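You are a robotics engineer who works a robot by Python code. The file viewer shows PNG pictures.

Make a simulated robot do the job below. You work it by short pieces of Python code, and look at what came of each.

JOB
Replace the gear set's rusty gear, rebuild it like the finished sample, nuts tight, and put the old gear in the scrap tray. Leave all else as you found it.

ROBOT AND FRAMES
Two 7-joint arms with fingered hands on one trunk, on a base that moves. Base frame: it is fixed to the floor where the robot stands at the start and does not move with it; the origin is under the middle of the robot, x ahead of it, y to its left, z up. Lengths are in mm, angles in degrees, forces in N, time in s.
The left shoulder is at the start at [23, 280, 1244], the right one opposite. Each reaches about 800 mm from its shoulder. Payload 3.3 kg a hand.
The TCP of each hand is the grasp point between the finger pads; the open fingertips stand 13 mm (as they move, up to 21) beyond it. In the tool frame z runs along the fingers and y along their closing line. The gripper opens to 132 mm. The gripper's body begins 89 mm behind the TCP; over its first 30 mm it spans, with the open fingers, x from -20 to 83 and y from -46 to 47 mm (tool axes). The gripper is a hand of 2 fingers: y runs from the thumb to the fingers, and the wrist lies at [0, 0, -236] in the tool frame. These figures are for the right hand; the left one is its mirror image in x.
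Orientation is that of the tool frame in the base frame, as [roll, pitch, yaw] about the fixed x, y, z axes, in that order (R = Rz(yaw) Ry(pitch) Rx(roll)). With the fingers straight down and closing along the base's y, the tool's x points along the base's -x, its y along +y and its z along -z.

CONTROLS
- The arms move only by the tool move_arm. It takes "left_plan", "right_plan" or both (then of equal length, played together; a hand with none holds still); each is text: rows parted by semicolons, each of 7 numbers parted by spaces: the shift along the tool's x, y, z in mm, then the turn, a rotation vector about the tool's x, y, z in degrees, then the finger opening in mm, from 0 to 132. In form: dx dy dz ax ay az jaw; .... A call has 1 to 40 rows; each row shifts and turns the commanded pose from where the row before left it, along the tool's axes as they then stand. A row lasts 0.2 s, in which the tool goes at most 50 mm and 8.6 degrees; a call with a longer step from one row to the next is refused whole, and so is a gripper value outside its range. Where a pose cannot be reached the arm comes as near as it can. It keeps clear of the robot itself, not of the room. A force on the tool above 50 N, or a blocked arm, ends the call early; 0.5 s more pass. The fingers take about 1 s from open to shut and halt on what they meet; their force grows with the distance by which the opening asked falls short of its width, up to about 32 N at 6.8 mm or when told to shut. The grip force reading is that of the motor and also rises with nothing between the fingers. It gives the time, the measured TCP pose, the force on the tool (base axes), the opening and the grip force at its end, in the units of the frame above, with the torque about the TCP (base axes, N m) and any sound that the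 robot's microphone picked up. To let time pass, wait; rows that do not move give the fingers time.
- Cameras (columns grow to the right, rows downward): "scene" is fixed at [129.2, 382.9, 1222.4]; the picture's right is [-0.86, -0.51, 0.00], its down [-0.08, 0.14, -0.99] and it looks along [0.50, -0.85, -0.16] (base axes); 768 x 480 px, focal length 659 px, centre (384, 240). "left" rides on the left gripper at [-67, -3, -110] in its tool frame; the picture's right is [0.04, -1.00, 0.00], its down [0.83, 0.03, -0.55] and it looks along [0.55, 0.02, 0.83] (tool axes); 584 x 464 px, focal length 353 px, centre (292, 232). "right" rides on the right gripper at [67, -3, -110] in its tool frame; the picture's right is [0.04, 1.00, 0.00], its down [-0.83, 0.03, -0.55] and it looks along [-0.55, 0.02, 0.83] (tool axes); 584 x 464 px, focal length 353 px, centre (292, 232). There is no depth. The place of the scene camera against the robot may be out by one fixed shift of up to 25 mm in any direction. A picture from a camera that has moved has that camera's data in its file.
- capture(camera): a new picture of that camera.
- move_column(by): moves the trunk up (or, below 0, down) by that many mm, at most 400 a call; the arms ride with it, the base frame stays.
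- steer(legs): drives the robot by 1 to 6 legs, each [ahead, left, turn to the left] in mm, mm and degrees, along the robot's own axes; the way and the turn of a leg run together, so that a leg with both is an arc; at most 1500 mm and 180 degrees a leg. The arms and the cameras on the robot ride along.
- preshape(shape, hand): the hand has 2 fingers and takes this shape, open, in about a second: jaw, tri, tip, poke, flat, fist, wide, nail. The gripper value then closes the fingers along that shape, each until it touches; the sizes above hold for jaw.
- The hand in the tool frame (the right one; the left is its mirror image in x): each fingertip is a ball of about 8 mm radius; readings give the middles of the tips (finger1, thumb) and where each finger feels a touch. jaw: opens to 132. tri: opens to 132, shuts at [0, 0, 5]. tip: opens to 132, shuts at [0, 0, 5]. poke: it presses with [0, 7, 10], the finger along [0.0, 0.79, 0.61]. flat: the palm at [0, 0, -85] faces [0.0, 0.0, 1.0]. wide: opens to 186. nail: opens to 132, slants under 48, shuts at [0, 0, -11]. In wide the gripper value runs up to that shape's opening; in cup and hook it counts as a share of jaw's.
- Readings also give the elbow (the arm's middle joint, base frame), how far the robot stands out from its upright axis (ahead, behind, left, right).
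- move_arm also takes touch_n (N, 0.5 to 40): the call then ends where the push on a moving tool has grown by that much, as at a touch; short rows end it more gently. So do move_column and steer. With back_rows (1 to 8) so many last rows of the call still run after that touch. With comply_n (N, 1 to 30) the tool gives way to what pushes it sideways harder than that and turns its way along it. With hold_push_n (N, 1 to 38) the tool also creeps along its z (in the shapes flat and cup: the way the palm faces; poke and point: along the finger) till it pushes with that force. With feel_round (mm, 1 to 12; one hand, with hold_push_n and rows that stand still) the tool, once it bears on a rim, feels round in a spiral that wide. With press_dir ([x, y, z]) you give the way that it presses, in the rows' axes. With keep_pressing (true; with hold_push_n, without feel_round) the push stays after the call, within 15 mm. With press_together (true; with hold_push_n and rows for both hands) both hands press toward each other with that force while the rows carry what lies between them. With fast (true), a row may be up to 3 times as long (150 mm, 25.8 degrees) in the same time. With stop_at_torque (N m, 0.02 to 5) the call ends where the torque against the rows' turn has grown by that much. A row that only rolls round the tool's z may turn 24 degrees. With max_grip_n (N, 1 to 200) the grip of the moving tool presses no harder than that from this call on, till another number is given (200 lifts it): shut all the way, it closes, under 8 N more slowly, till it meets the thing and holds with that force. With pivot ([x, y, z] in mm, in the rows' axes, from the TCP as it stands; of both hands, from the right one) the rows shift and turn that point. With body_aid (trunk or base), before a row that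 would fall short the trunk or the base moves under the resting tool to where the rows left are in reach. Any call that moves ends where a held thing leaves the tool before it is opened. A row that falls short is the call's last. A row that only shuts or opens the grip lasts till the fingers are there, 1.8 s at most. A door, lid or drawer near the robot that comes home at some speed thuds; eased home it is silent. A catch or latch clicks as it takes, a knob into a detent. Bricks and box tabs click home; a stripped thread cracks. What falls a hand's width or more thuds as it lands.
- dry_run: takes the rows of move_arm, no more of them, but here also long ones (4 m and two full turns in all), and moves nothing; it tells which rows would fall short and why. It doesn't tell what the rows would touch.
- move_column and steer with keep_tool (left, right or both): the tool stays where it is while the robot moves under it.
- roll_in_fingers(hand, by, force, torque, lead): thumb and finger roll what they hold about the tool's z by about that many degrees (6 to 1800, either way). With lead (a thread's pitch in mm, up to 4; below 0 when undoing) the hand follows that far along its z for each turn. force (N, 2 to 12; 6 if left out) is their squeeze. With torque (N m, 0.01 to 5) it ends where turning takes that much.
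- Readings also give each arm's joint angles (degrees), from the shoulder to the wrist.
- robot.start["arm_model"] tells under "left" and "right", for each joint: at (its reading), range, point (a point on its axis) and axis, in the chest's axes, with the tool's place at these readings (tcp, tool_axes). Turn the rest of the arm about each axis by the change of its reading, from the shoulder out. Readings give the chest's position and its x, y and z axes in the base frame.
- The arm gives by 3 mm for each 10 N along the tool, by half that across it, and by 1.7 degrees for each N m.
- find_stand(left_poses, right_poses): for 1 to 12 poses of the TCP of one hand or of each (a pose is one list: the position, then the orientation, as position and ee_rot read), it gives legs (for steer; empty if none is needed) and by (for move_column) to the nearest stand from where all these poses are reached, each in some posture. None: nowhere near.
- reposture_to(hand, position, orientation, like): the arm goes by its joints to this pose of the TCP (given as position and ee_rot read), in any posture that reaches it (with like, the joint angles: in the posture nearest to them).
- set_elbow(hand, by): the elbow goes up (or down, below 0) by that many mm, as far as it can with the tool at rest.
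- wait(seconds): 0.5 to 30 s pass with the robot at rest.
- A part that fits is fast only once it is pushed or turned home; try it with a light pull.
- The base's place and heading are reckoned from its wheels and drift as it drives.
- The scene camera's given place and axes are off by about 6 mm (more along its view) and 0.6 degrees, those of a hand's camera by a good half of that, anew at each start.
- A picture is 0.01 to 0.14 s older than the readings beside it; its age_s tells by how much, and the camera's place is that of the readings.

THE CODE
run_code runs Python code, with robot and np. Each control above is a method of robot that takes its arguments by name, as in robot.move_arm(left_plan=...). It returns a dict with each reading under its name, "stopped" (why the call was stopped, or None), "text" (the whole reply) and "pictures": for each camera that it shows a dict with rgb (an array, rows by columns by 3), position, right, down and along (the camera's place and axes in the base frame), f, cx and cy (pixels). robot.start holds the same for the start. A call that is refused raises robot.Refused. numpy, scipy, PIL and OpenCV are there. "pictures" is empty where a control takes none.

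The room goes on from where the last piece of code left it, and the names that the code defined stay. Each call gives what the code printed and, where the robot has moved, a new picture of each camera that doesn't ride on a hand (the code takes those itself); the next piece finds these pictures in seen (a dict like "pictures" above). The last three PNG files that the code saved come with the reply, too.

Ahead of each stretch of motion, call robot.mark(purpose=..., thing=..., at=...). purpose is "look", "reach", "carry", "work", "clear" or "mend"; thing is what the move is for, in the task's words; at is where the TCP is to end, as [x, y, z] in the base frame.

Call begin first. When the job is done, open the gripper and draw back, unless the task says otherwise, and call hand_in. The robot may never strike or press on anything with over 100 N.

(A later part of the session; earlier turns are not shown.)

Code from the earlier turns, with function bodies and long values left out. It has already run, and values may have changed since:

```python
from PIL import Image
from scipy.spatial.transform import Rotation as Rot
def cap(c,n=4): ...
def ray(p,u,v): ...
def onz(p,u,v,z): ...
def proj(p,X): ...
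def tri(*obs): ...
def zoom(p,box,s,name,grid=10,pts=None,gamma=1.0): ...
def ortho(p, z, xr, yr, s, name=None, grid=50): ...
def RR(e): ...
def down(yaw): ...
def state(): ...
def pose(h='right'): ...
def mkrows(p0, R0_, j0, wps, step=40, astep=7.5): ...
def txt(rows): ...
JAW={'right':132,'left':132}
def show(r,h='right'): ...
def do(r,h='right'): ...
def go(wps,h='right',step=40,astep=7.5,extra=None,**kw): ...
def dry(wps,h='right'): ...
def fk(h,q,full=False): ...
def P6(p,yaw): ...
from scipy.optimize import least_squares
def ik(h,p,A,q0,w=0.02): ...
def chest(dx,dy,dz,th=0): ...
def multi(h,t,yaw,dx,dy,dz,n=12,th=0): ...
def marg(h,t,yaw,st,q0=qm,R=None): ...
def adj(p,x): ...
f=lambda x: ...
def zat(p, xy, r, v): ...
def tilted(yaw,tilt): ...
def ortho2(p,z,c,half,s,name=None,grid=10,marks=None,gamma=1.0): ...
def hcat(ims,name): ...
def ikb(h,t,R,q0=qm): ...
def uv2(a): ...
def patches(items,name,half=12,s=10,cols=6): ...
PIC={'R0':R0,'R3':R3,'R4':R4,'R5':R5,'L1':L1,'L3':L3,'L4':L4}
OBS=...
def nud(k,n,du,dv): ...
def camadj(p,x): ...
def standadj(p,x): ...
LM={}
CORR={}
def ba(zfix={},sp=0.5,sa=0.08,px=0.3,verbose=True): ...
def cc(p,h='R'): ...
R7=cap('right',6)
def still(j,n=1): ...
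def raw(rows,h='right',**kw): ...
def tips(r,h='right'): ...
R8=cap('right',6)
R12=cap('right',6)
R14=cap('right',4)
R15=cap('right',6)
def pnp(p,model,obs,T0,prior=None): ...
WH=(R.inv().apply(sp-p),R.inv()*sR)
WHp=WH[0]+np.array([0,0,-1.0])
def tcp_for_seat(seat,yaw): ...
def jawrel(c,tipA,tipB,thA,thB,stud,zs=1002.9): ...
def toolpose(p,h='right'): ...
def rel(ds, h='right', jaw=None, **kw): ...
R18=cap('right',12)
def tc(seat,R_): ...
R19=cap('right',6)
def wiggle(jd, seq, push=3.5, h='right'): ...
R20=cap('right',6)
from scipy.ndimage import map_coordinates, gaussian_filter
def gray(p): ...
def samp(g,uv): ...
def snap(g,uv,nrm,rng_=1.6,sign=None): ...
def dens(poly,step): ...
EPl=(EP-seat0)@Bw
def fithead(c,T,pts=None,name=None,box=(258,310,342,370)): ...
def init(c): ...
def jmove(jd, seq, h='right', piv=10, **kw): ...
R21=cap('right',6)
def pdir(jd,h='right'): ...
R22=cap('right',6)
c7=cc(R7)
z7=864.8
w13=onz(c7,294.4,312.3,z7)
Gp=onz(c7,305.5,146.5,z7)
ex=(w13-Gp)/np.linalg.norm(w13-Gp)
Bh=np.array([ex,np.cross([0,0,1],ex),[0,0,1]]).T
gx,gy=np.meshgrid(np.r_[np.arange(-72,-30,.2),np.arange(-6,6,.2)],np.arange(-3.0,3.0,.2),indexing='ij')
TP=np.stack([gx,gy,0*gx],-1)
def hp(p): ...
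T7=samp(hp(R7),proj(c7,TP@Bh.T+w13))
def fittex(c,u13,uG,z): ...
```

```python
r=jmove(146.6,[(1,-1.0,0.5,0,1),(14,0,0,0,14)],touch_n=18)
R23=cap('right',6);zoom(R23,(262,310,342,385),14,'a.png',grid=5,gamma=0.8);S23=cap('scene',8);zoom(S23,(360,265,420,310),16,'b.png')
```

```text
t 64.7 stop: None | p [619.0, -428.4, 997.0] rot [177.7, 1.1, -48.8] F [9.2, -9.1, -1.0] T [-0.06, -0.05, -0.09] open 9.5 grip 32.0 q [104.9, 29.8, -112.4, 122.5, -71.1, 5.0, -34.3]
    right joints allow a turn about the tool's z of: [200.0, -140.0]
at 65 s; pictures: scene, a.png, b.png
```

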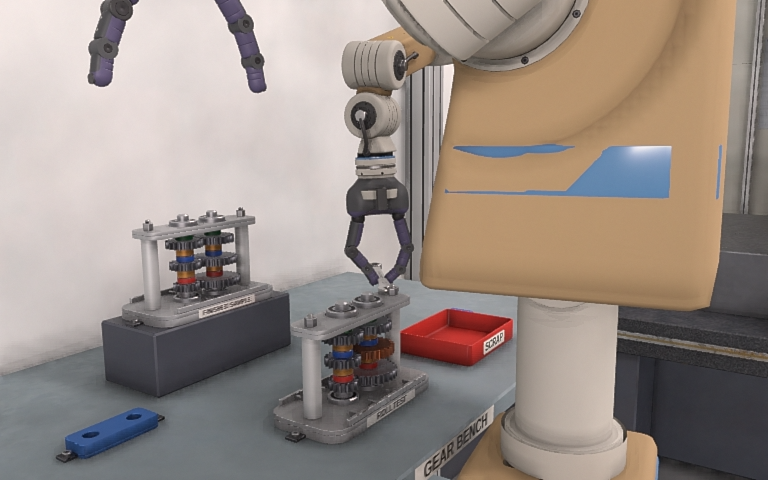

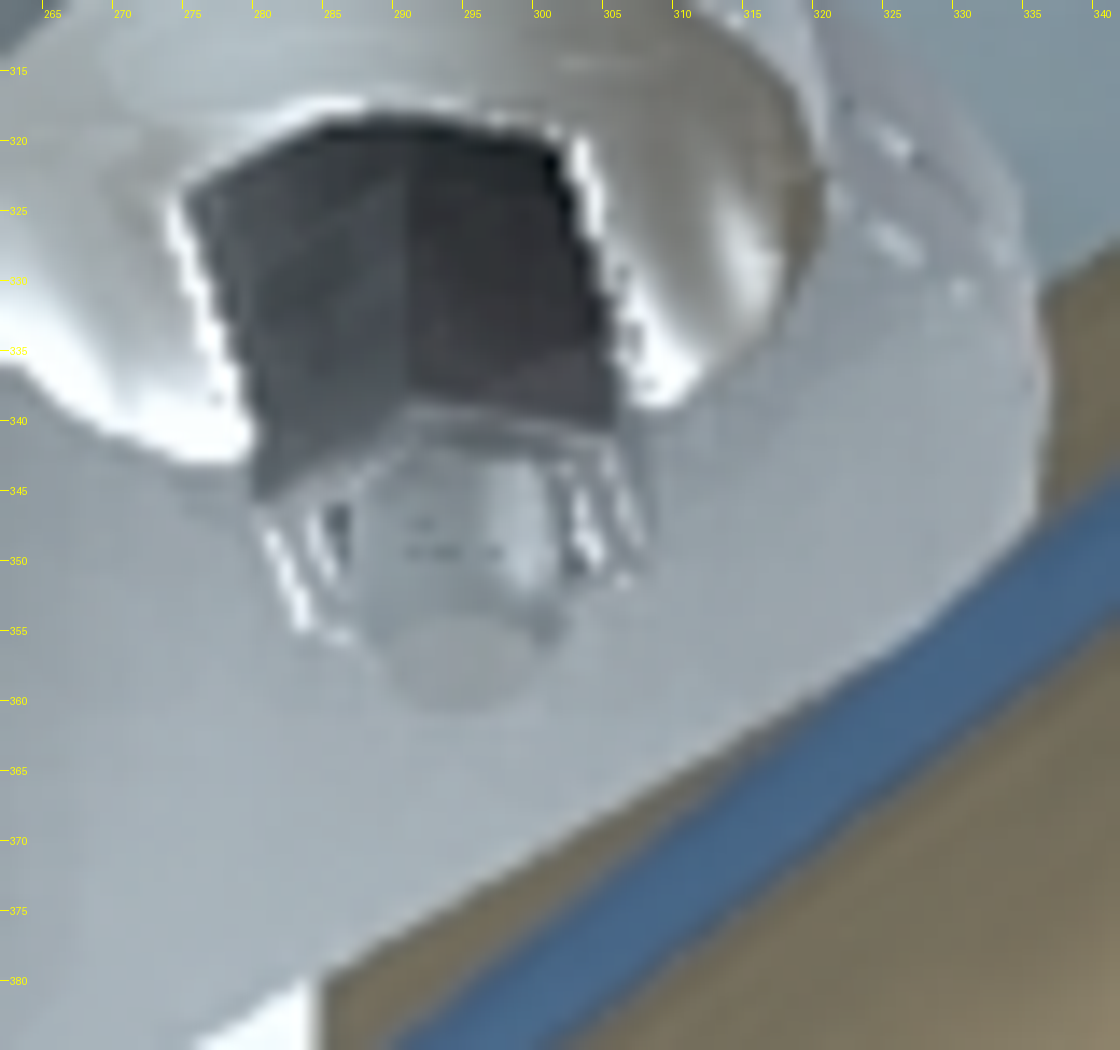

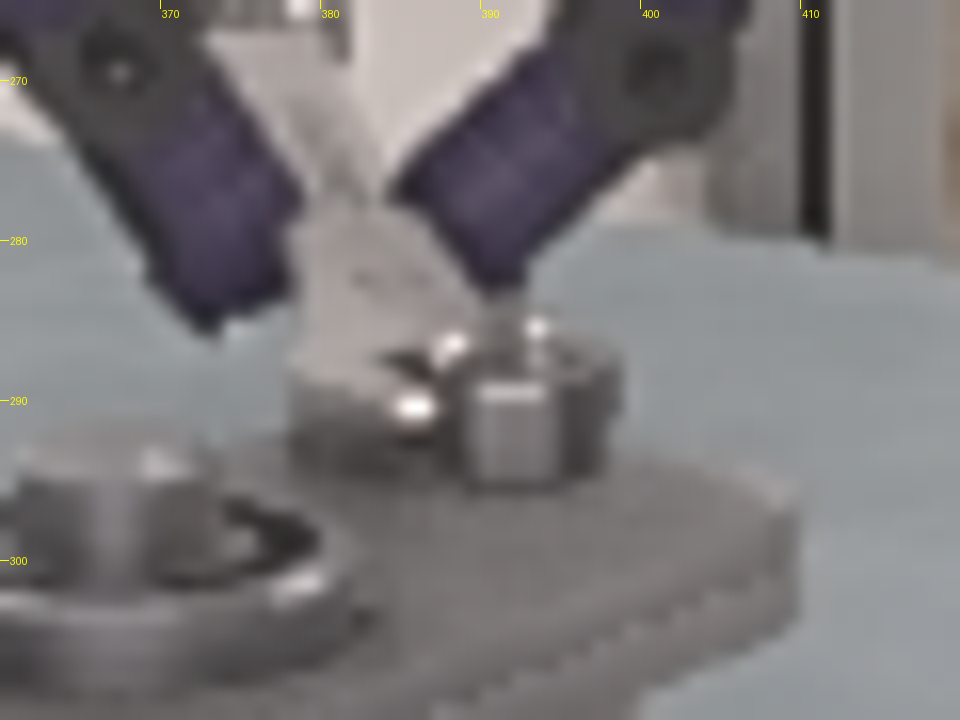

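```python
zoom(R23,(150,230,400,450),5,'c.png')
def tie(c,obs,sp=1.5):
    # shift a picture's camera so that known landmarks fall where they are seen
    ns=list(obs);X=np.array([LM[n] for n in ns]);U=np.array([obs[n] for n in ns])
    f=lambda x: np.r_[((proj(dict(c,position=c['position']+x),X)-U)/0.3).ravel(),x/sp]
    s=least_squares(f,np.zeros(3));print('tie',s.x.round(2),'res',(s.fun[:-3]*0.3).round(1));return dict(c,position=c['position']+s.x)
patches([('shR',R23,*proj(cc(R23),LM['shR'])),('stud',R23,295,357.4)],'b.png',half=18,s=10)
print(proj(cc(R23),LM['shR']))
```

```text
[212.  408.4]
at 65 s; pictures: c.png
```

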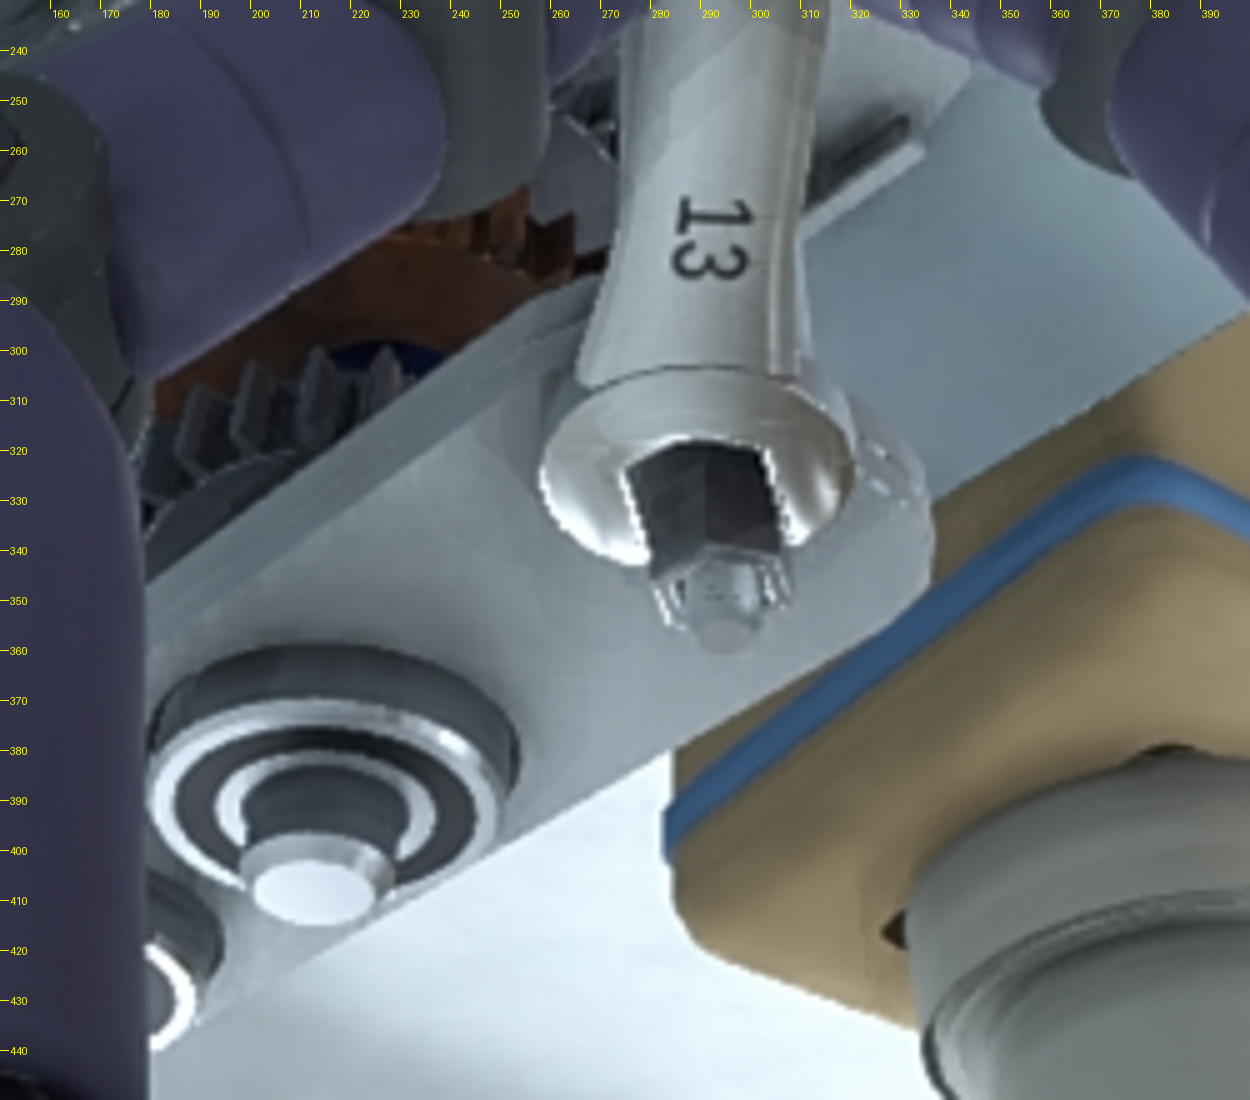

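```python
c23=tie(cc(R23),{'shR':(212.6,408.6),'studR':(294.5,357.3)})
S23=cap('scene',16);Sc=dict(CORR['S0'],rgb=S23['rgb'])
Sc=tie(Sc,{'studR':(392.5,284.9),'shR':(367.3,293.8)})
i0=(init(R23)[0]-10*uv2(131)-2*uv2(221),Rot.from_euler('z',144,degrees=True))
a=onz(c23,289.5,321.8,996);ax3=uv2(144);i0=(a+3.8*ax3-[0,0,2.8],i0[1])
T23=fithead(c23,i0,pts={'w13':(292.3,277.7)},name='a.png',box=(250,290,334,365))
print([onz(c23,*q,998.5) for q in [(280,346),(291.3,338.2),(305.7,341)]])
ims=[]
for dz in [0,-1.5,1.5]:
    t=T23[0];d=t-c23['position'];t2=t+d*dz/d[2]
    top=T23[1].apply(EPl)+t2;bot=T23[1].apply(EPl-[0,0,5.6])+t2
    hexp=[np.r_[LM['studR'][:2],z]+7.5*uv2(26.6+60*k) for k in range(6) for z in (998.5,989)]
    zoom(Sc,(372,278,404,300),15,'t.png',grid=5,pts=list(proj(Sc,top))+list(proj(Sc,bot[:22]))+list(proj(Sc,np.array(hexp))));ims.append(Image.open('t.png').copy())
hcat(ims,'b.png');zoom(Sc,(372,278,404,300),36,'t.png',grid=2,gamma=0.8)
```

```text
tie [ 0.8 -0.7  0.4] res [-0.1 -0.   0.1 -0. ]
tie [ 0.1 -0.1  0.3] res [ 0.   0.4 -0.  -0.4]
seat [ 578.3 -379.9  991.8] rpy [  1.2   0.4 143. ] sig [0.3 0.3 0.4 0.4 0.5 0.5]
[array([ 575.8, -370. ,  998.5]), array([ 575.7, -377.9,  998.5]), array([ 569.1, -380.9,  998.5])]
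at 65 s; pictures: a.png, b.png, t.png
```

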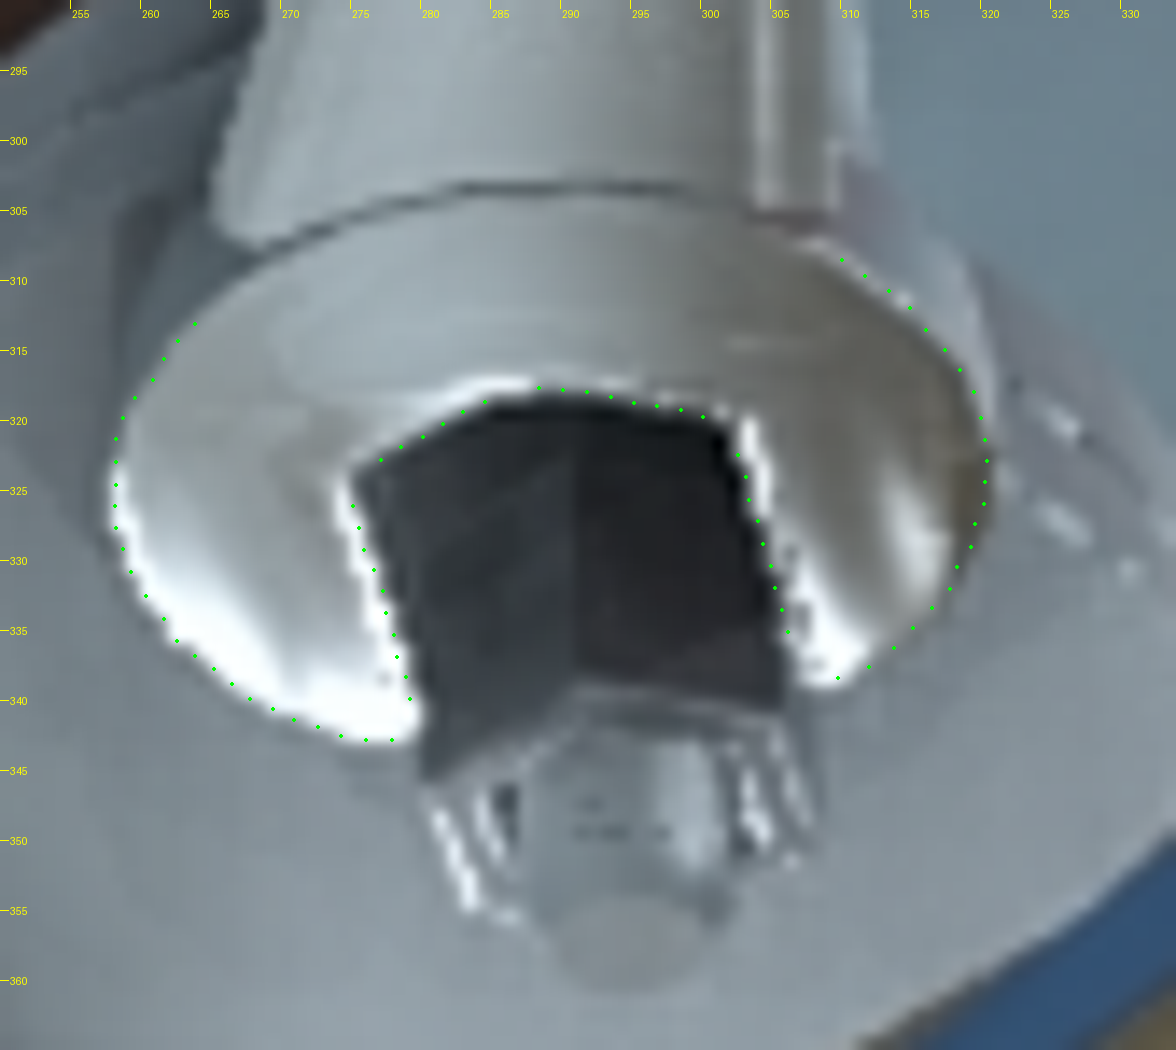

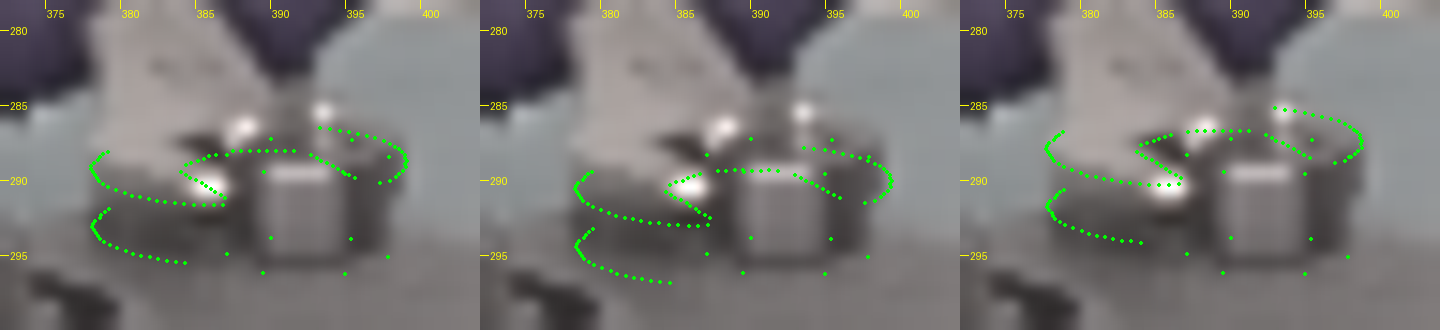

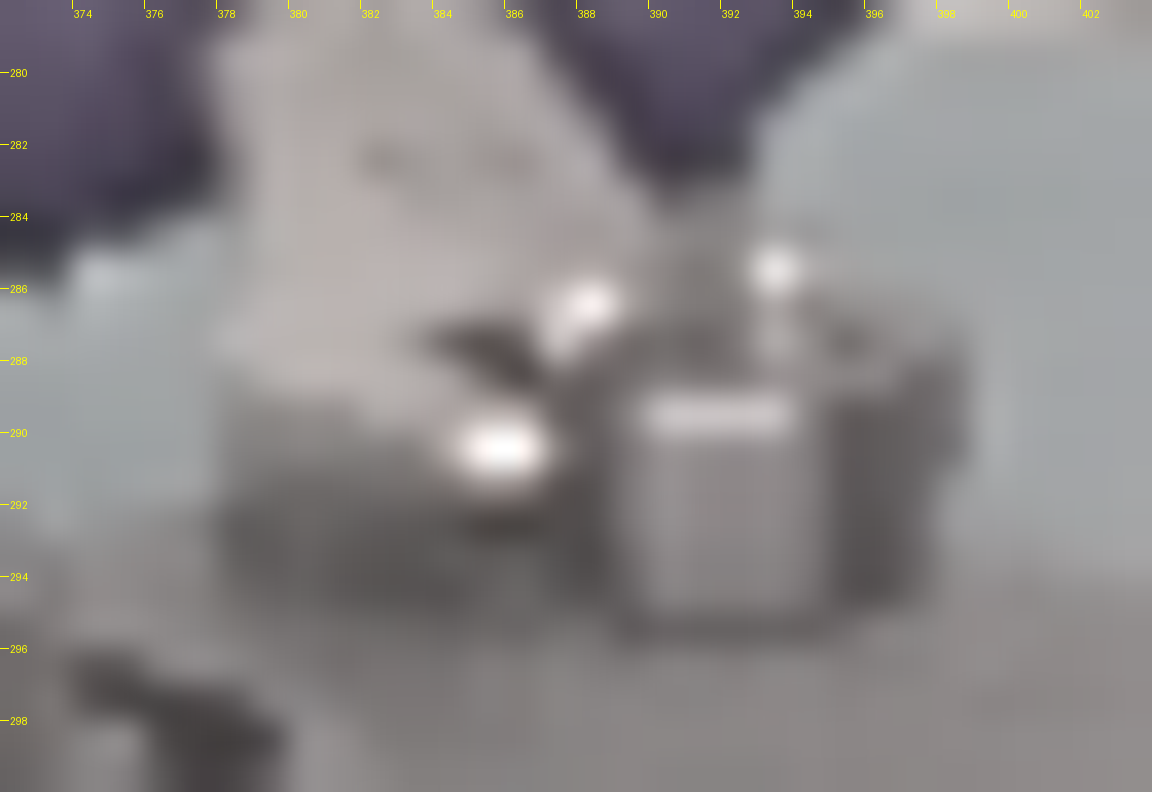

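```python
WHp=np.array([-62.5,-1.0,5.0])
r=jmove(146.6,[(-7.5,0,0,0,2),(0,0,0,-6,2)])
R24=cap('right',6);zoom(R24,(250,295,334,375),14,'a.png',grid=5,gamma=0.8)
```

```text
t 65.8 stop: None | p [615.0, -433.2, 997.6] rot [177.8, 1.6, -54.7] F [-1.0, 0.5, -0.8] T [0.01, -0.01, 0.0] open 9.5 grip 32.0 q [104.7, 32.2, -112.1, 123.5, -71.2, 4.9, -29.7]
    right joints allow a turn about the tool's z of: [200.0, -140.0]
at 66 s; pictures: scene, a.png
```

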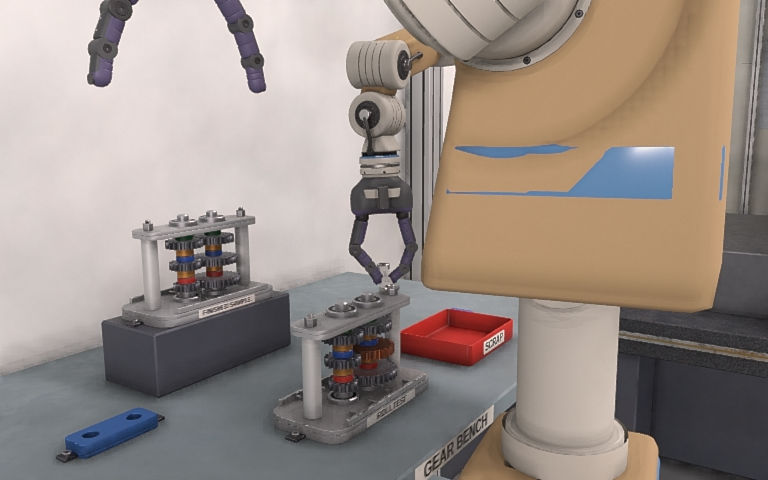

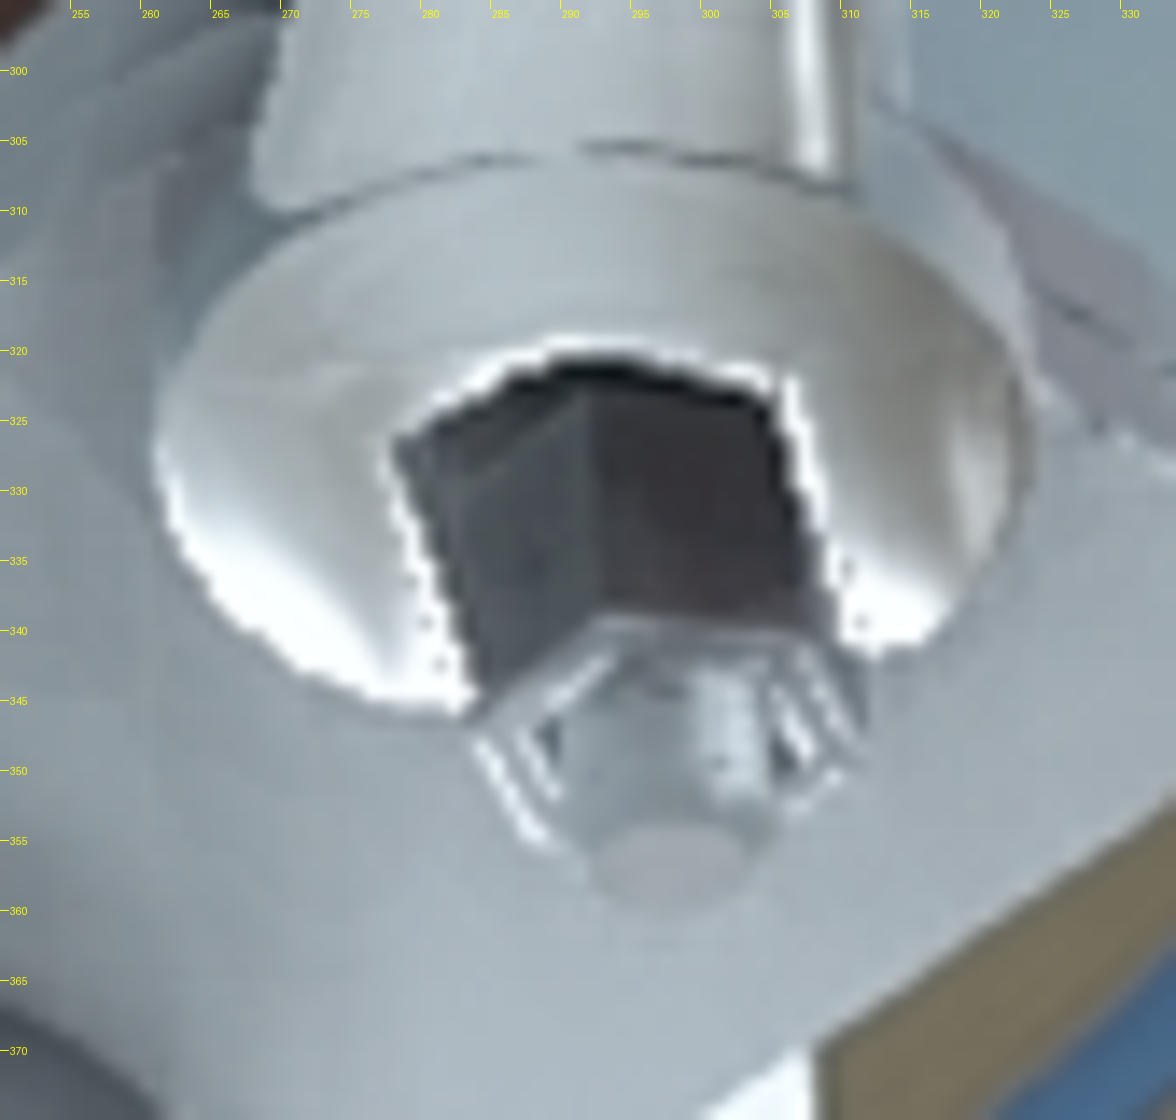

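```python
r=jmove(146.6,[(0,-1.8,-0.5,0,2)])
r=jmove(146.6,[(0,0,0,0,3),(0,-0.7,0,3,4),(0,0,0,3,4),(0,0,0,0,4)],hold_push_n=2.5,press_dir=pdir(146.6))
R25=cap('right',6);zoom(R25,(250,295,334,375),14,'a.png',grid=5,gamma=0.8)
```

```text
t 66.4 stop: None | p [615.8, -432.6, 998.4] rot [177.7, 1.5, -54.6] F [-0.4, -0.8, -0.6] T [0.03, 0.01, 0.02] open 9.5 grip 32.3 q [104.5, 31.7, -112.1, 122.9, -71.2, 5.0, -29.8]
    right joints allow a turn about the tool's z of: [200.0, -140.0]
t 69.6 stop: None | p [622.6, -425.3, 998.6] rot [177.5, 1.6, -48.6] F [2.0, -2.5, -0.7] T [-0.01, -0.03, 0.0] open 9.5 grip 32.1 q [104.6, 29.9, -112.1, 120.8, -71.2, 5.9, -36.2]
    right joints allow a turn about the tool's z of: [210.0, -140.0]
at 70 s; pictures: scene, a.png
```

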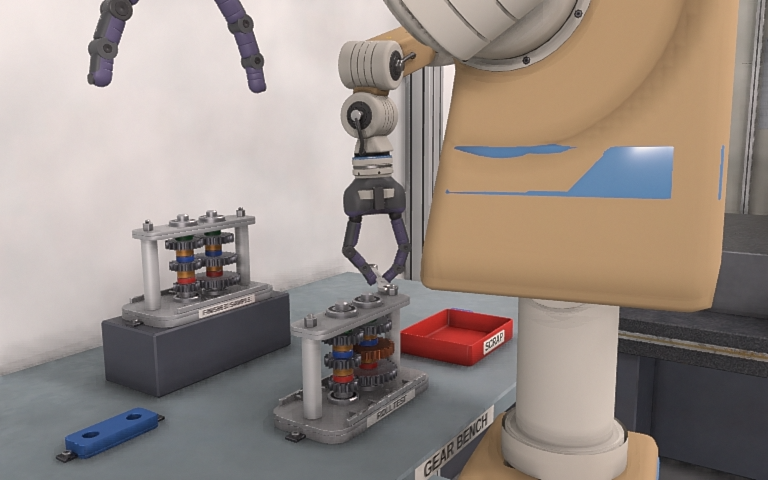

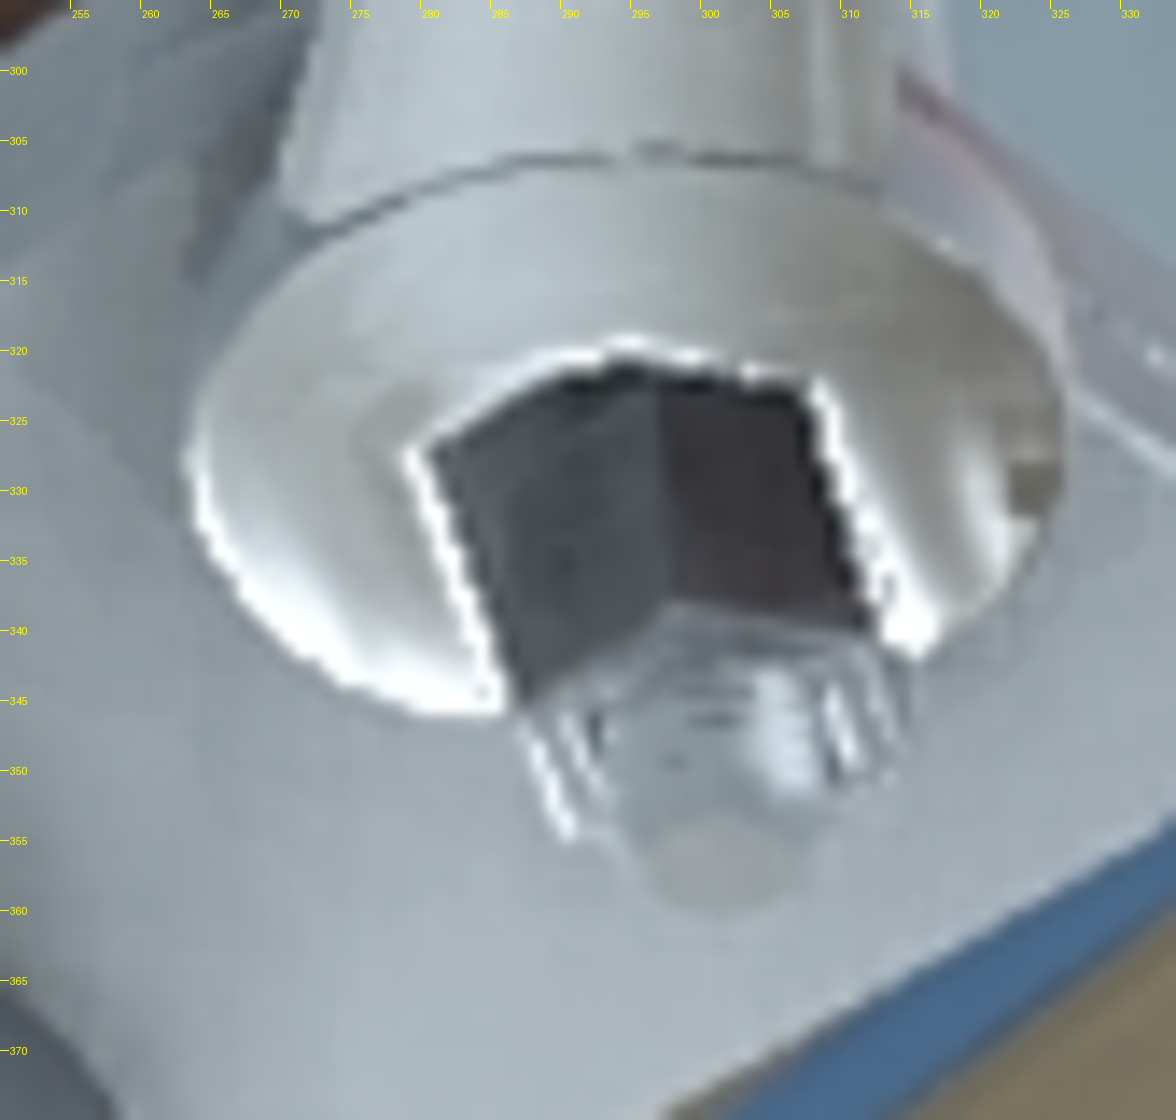

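```python
S25=cap('scene',12);zoom(S25,(372,278,404,300),36,'t.png',grid=2,gamma=0.8)
R25=cap('right',12)
patches([('shR',R25,*proj(cc(R25),LM['shR'])),('stud',R25,301.5,356.7)],'b.png',half=18,s=10)
A=EPl[(abs(EPl[:,1]+6.8)<1)&(EPl[:,0]>-3)&(EPl[:,0]<9)];B=EPl[(abs(EPl[:,1]-6.8)<1)&(EPl[:,0]>-3)&(EPl[:,0]<9)]
with np.printoptions(precision=2): print(A[:,:2].T,B[:,:2].T)
ortho2(cc(R12),877,(643,-638),20,25,'a.png',grid=2)
```

```text
[[ 8.56  7.35  6.18  4.97  3.8   2.61  1.47  0.35 -0.81 -1.95]
 [-6.86 -6.78 -6.88 -6.75 -6.79 -6.66 -6.76 -6.91 -6.84 -6.82]] [[-2.24 -1.09  0.1   1.26  2.46  3.64  4.86  6.07  7.29]
 [ 6.51  6.64  6.55  6.68  6.7   6.77  6.74  6.82  6.84]]
at 70 s; pictures: t.png, a.png
```

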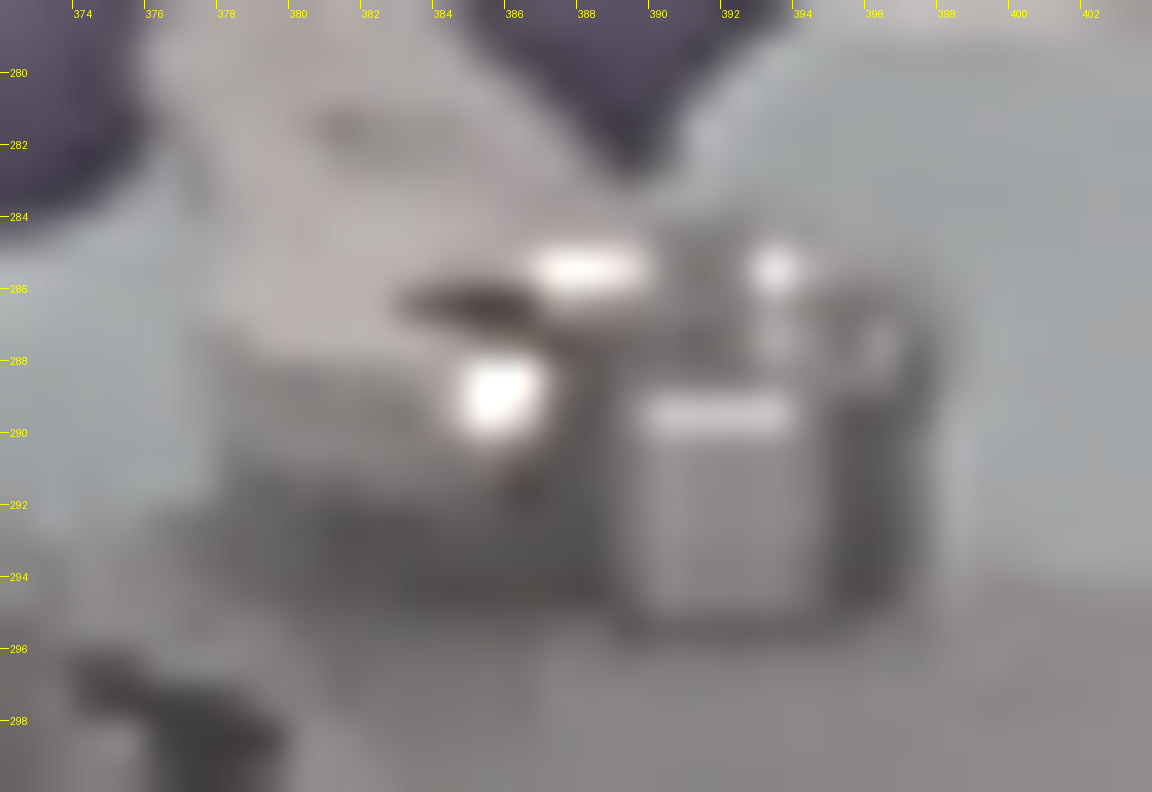

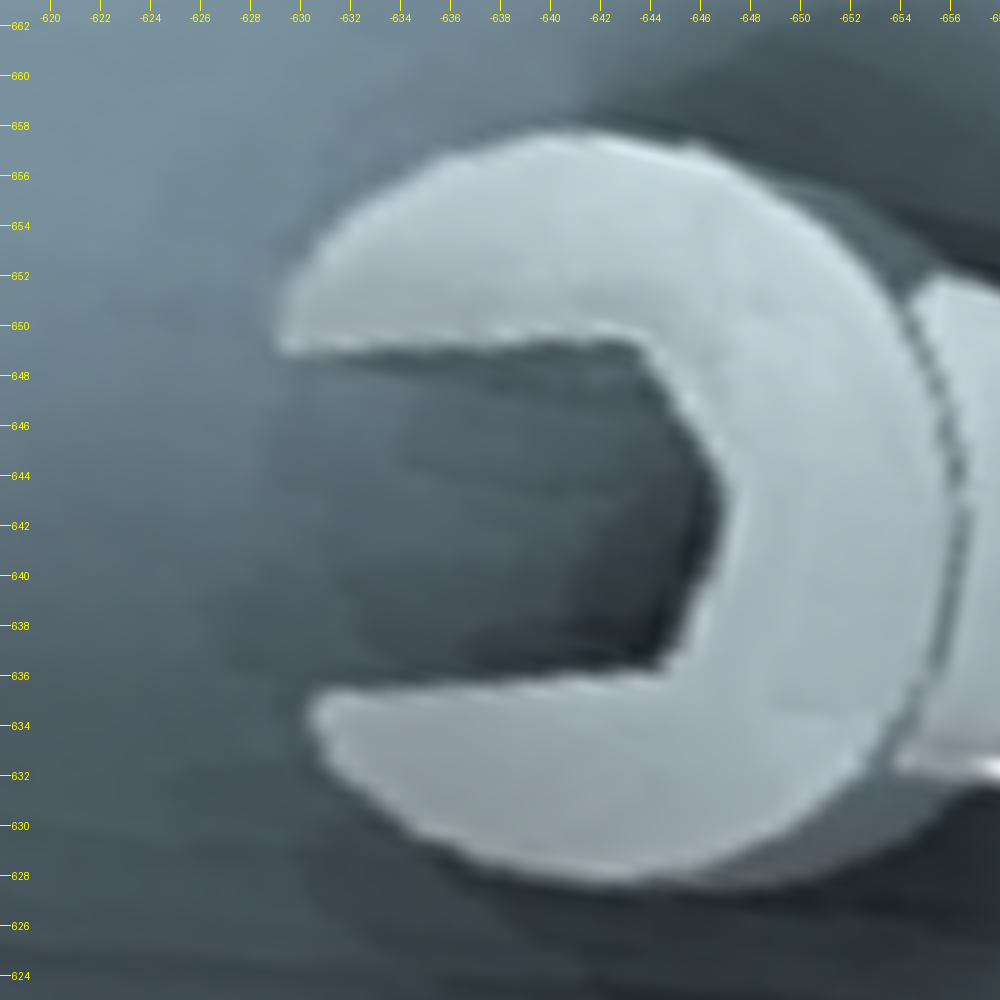

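```python
zoom(R25,(240,60,360,370),3.5,'a.png')
gx,gy=np.meshgrid(np.r_[np.arange(-72,-30,.2),np.arange(-6,6,.2)],np.arange(-3.0,3.0,.2),indexing='ij')
from scipy.signal import fftconvolve
fittex(cc(R25),(296.5,281),(306,120),996)
fittex(cc(R24),(294.5,281),(307,120),996)
fittex(cc(R21),(298,297.5),(308,146.4),995)
fittex(cc(R20),(296.5,297.5),(308,146.4),995)
fittex(cc(R19),(295,297.5),(308,146.4),995)
fittex(cc(R18),(297,297.5),(308,146.4),995)
```

```text
13 at [ 600.8 -401.3  995.5] rpy [  2.2   2.6 131.1] cost 0.95
13 at [ 596.5 -405.8  994.3] rpy [  2.8   2.5 124. ] cost 0.94
13 at [ 607.3 -395.3  995.1] rpy [  2.    0.3 141.2] cost 0.07
13 at [ 600.9 -400.9  994.6] rpy [  1.6   0.4 131.9] cost 0.09
13 at [ 599.8 -401.6  994.7] rpy [ -0.4   0.7 129.9] cost 0.09
13 at [ 600.6 -401.4  995.3] rpy [ -2.7   1.7 131.1] cost 0.1
at 70 s; pictures: a.png
```

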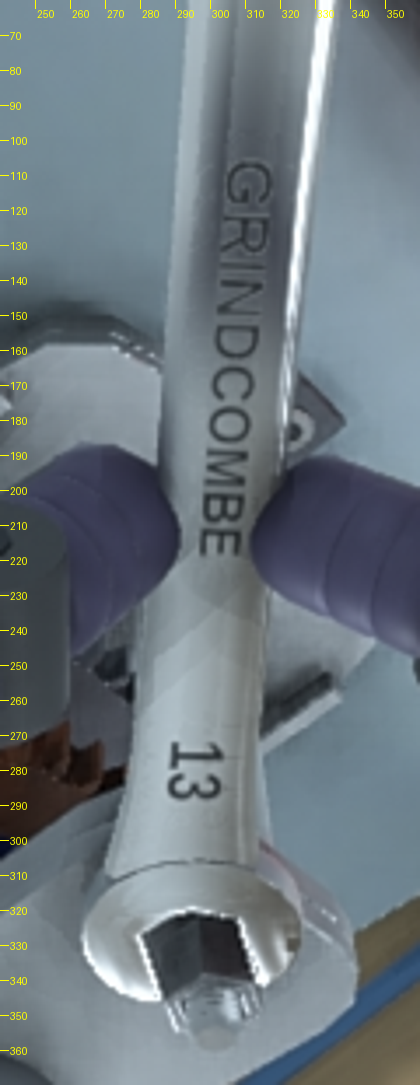

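```python
w25=fittex(cc(R25),(295.7,280.3),(311.3,112),996)
w24=fittex(cc(R24),(293.7,280.3),(313,112),996)
print(ikb('left',(579,-197,1000),down(86)),ikb('left',(579,-197,1060),down(120)))
```

```text
13 at [ 601.2 -401.7  995.9] rpy [  0.6  -1.5 129.9] cost 0.18
13 at [ 597.3 -406.8  995.6] rpy [  1.3  -1.  122.9] cost 0.2
(array([ 108.1,  -11. , -112.4,   99.2,  -61.9,   13.2,    9.7]), np.float64(0.021810936008517922), np.float64(11.9810489369836)) (array([ 119.1,   -9.5, -109.9,  101.9,  -60. ,   22.8,   46.2]), np.float64(0.019086799861575035), np.float64(13.51493091055839))
at 70 s; pictures: none, as the robot has not moved
```

```python
def go2(wl,wr,**kw):
    pl,Rl=pose('left');pr,Rr=pose('right')
    a=mkrows(pl,Rl,JAW['left'],wl);b=mkrows(pr,Rr,JAW['right'],wr)
    n=max(len(a),len(b));a+=still(a[-1][6],n-len(a));b+=still(b[-1][6],n-len(b))
    r=robot.move_arm(left_plan=txt(a),right_plan=txt(b),**kw);JAW['left']=a[-1][6];JAW['right']=b[-1][6]
    do(r,'left');show(r,'right');return r
robot.mark(purpose='reach',thing='left nut',at=[579,-197,1003])
r=do(robot.preshape(shape='tip',hand='left'),'left')
p,R=pose()
r=go2([([578,-170,1120],down(152),40,35),([579,-197,1040],down(146.6),26,22)],[(p-6*uv2(146.6),None,0,3)]);tips(r,'left')
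L26=cap('left',6);zoom(L26,(0,0,584,464),2,'a.png',grid=50,pts=proj(cc(L26,'L'),np.array([LM[n] for n in ['studL','shL','shR','clL']])))
```

```text
t 70.5 stop: None | p [573.1, -19.4, 1263.4] rot [179.9, 0.0, -13.8] F [-0.2, 0.2, -0.7] T [0.0, 0.0, 0.01] open 131.9 grip 0.1 q [145.6, 24.2, -104.4, 109.3, -83.2, 50.1, 61.6]
t 73.1 stop: None | p [578.6, -196.7, 1040.0] rot [180.0, 0.0, -33.3] F [-0.3, 0.6, 0.1] T [0.01, 0.01, -0.03] open 24.5 grip 0.1 q [118.8, -10.4, -113.9, 103.7, -55.3, 20.5, 74.9]
    left joints allow a turn about the tool's z of: [70.0, -100.0] / right joints allow a turn about the tool's z of: [210.0, -130.0]
t 73.1 stop: None | p [626.9, -428.7, 997.6] rot [177.5, 1.6, -48.6] F [0.4, 0.1, -0.8] T [0.0, -0.02, -0.02] open 9.5 grip 31.9 q [104.6, 30.3, -112.4, 119.6, -71.2, 6.2, -37.8]
    left joints allow a turn about the tool's z of: [70.0, -100.0] / right joints allow a turn about the tool's z of: [210.0, -130.0]
{'left_fingertips': [[-0.9, 19.1, 4.6], [-0.4, -20.6, 4.0]]}
at 73 s; pictures: scene, a.png
```

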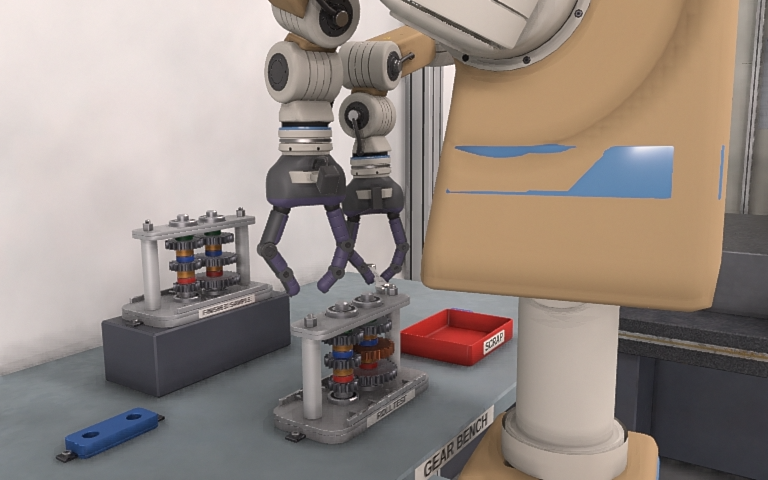

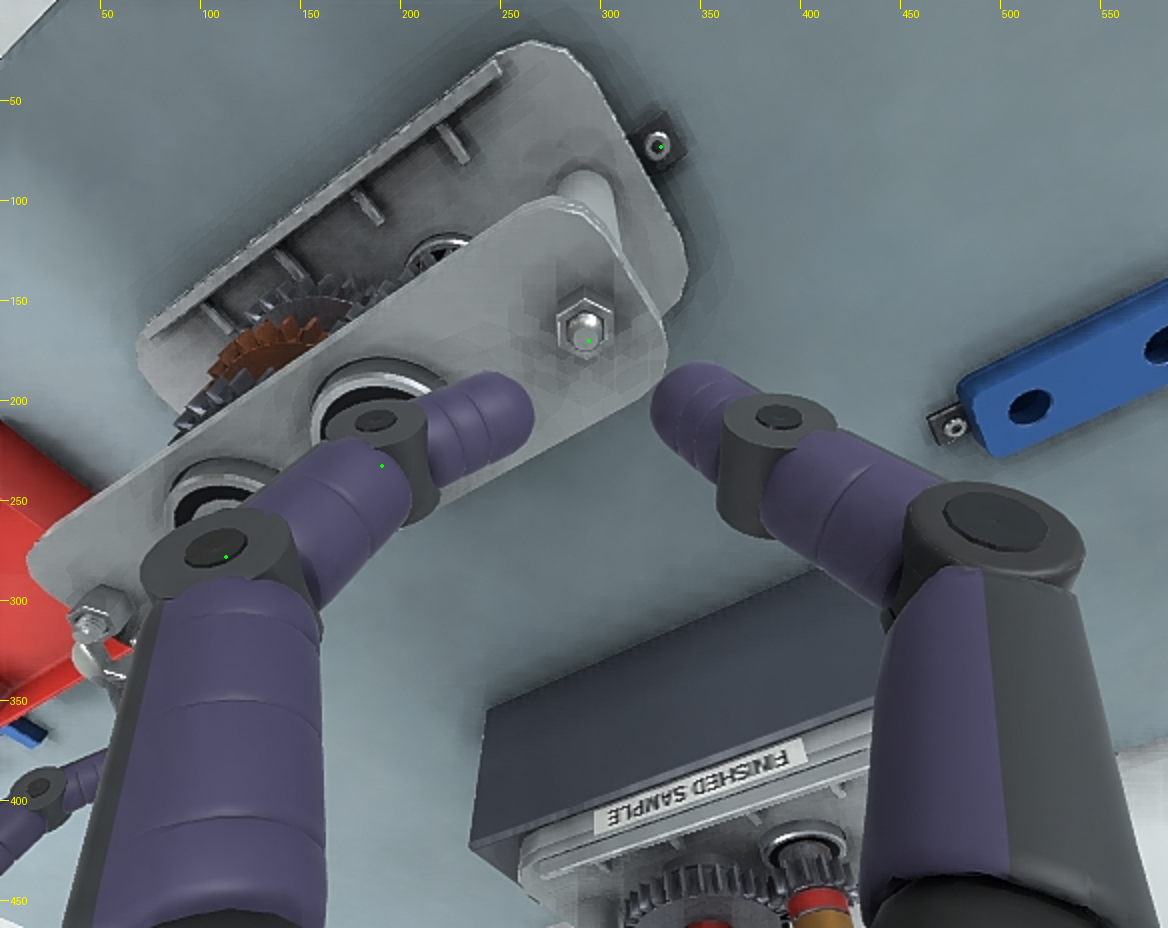

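```python
ortho2(cc(L26,'L'),998.5,(579,-197),12,40,'a.png',grid=2)
PIC['L26']=L26;OBS['L26']={'studL':(293,169.5),'clL':(328.7,73),'bsB':(477.3,214),'hB':(515.3,203.5),'studR':(43.5,316.5)}
patches([(f'{k} {n}',PIC[k],*uv) for k in ['L26'] for n,uv in OBS[k].items()],'b.png',half=14)
```

```text
at 73 s; pictures: a.png, b.png
```

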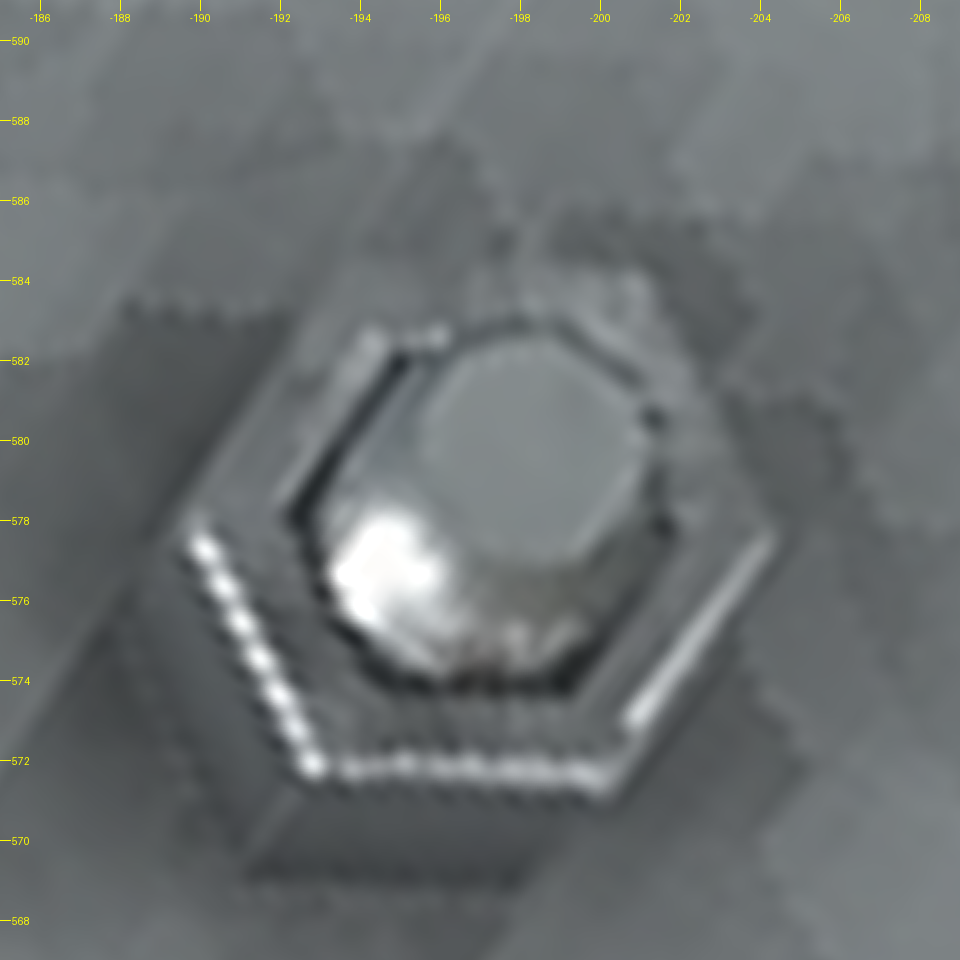

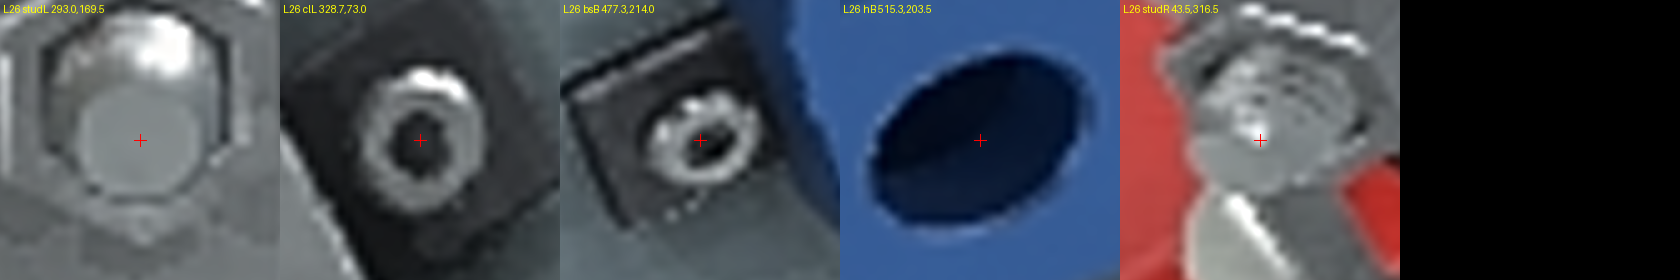

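```python
nud('L26','studL',0,0.3);nud('L26','clL',0,0.4);nud('L26','bsB',0.5,0.2);nud('L26','hB',-0.1,0);nud('L26','studR',-1.8,1.8)
OBS['R23']={'shR':(212.6,408.6),'studR':(294.5,357.3)};PIC['R23']=R23
ba(sp=0.8,verbose=False)
for n in ['studR','studL','shR','shL','b1']: print(n,LM[n])
print('nut',onz(cc(L26,'L'),293,169.8,LM['studL'][2]),'tips mid',onz(cc(L26,'L'),296.3,205,1035.5))
```

```text
cost 28.1
{'R': array([-1.16, -0.09, -1.79, -0.14, -0.69, -0.26]), 'L': array([-0.04,  1.11,  2.14, -0.02,  0.13,  0.06]), 'S': array([-10.57,   7.07, -18.24,  -0.54,   0.42,   0.03])}
sig [0.75 1.46 1.93 0.13 0.12 0.14 1.23 1.69 2.03 0.12 0.13 0.15]
drift [[-0.86 -1.36  0.41]
 [ 1.15 -0.1   0.41]]
R0 rms 0.15 pn [-0.02  0.31 -0.57  0.   -0.   -0.02]
L1 rms 0.07 pn [-0.02 -0.05  0.1   0.01 -0.01 -0.  ]
L3 rms 0.16 pn [ 0.15 -0.04  0.15 -0.01  0.03 -0.04]
R3 rms 0.06 pn [-0.11  0.17 -0.36  0.   -0.02  0.02]
R4 rms 0.11 pn [ 0.16  0.25  0.02 -0.06 -0.   -0.03]
R5 rms 0.15 pn [ 0.26  0.19 -0.13 -0.01  0.02 -0.02]
L4 rms 0.17 pn [-0.2   0.12 -0.17  0.01 -0.02 -0.  ]
S0 rms 0.23 pn [-0.03  0.02 -0.04 -0.01  0.01  0.  ]
R9 rms 0.1 pn [-0.04 -0.07 -0.01  0.    0.    0.  ]
R6 rms 0.06 pn [-0.45 -0.63  0.75  0.03 -0.04  0.02]
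R7 rms 0.03 pn [-0.52  0.54 -0.12 -0.01 -0.01  0.  ]
R15 rms 0.1 pn [ 0.56 -0.49  0.64  0.03  0.03 -0.01]
L26 rms 0.08 pn [ 0.08  0.05  0.06 -0.01  0.01  0.05]
R23 rms 0.08 pn [ 0.06 -0.31 -0.27  0.   -0.01  0.01]
studR [ 568.3 -372.4 1002.4]
studL [ 578.5 -196.4 1002. ]
shR [ 572.1 -311.8 1003.8]
shL [ 575.2 -256.9 1003.3]
b1 [ 647.9 -677.2  870.1]
nut [ 578.4 -196.5 1002. ] tips mid [ 578.4 -195.1 1035.5]
at 73 s; pictures: none, as the robot has not moved
```

```python
r=go([([578.2,-197.2,1008],None,24,16),([578.2,-197.2,996],None,24,1.5)],'left',touch_n=2);tips(r,'left')
L27=cap('left',6);zoom(L27,(200,130,390,280),6,'a.png',grid=10)
```

```text
t 75.9 stop: stopped in row 8 (left hand): the force on the tool changed by as much as was asked; the commanded pose now lies on the row's line, as far along as the tool got | p [578.0, -197.9, 1001.0] rot [179.9, 0.0, -33.2] F [0.4, -0.2, 1.2] T [0.0, 0.02, 0.01] open 24.7 grip 0.1 q [114.4, -12.7, -118.3, 102.3, -52.4, 16.1, 74.9]
    left joints allow a turn about the tool's z of: [50.0, -100.0] / stopped in row 8 (left hand): the force on the tool changed by as much as was asked; the commanded pose now lies on the row's line, as far along as the tool got
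{'left_fingertips': [[0.6, 19.9, 5.4], [-0.8, -20.4, 5.3]], 'left_touch': [[-0.6, 19.1, 14.4], None]}
at 76 s; pictures: scene, a.png
```

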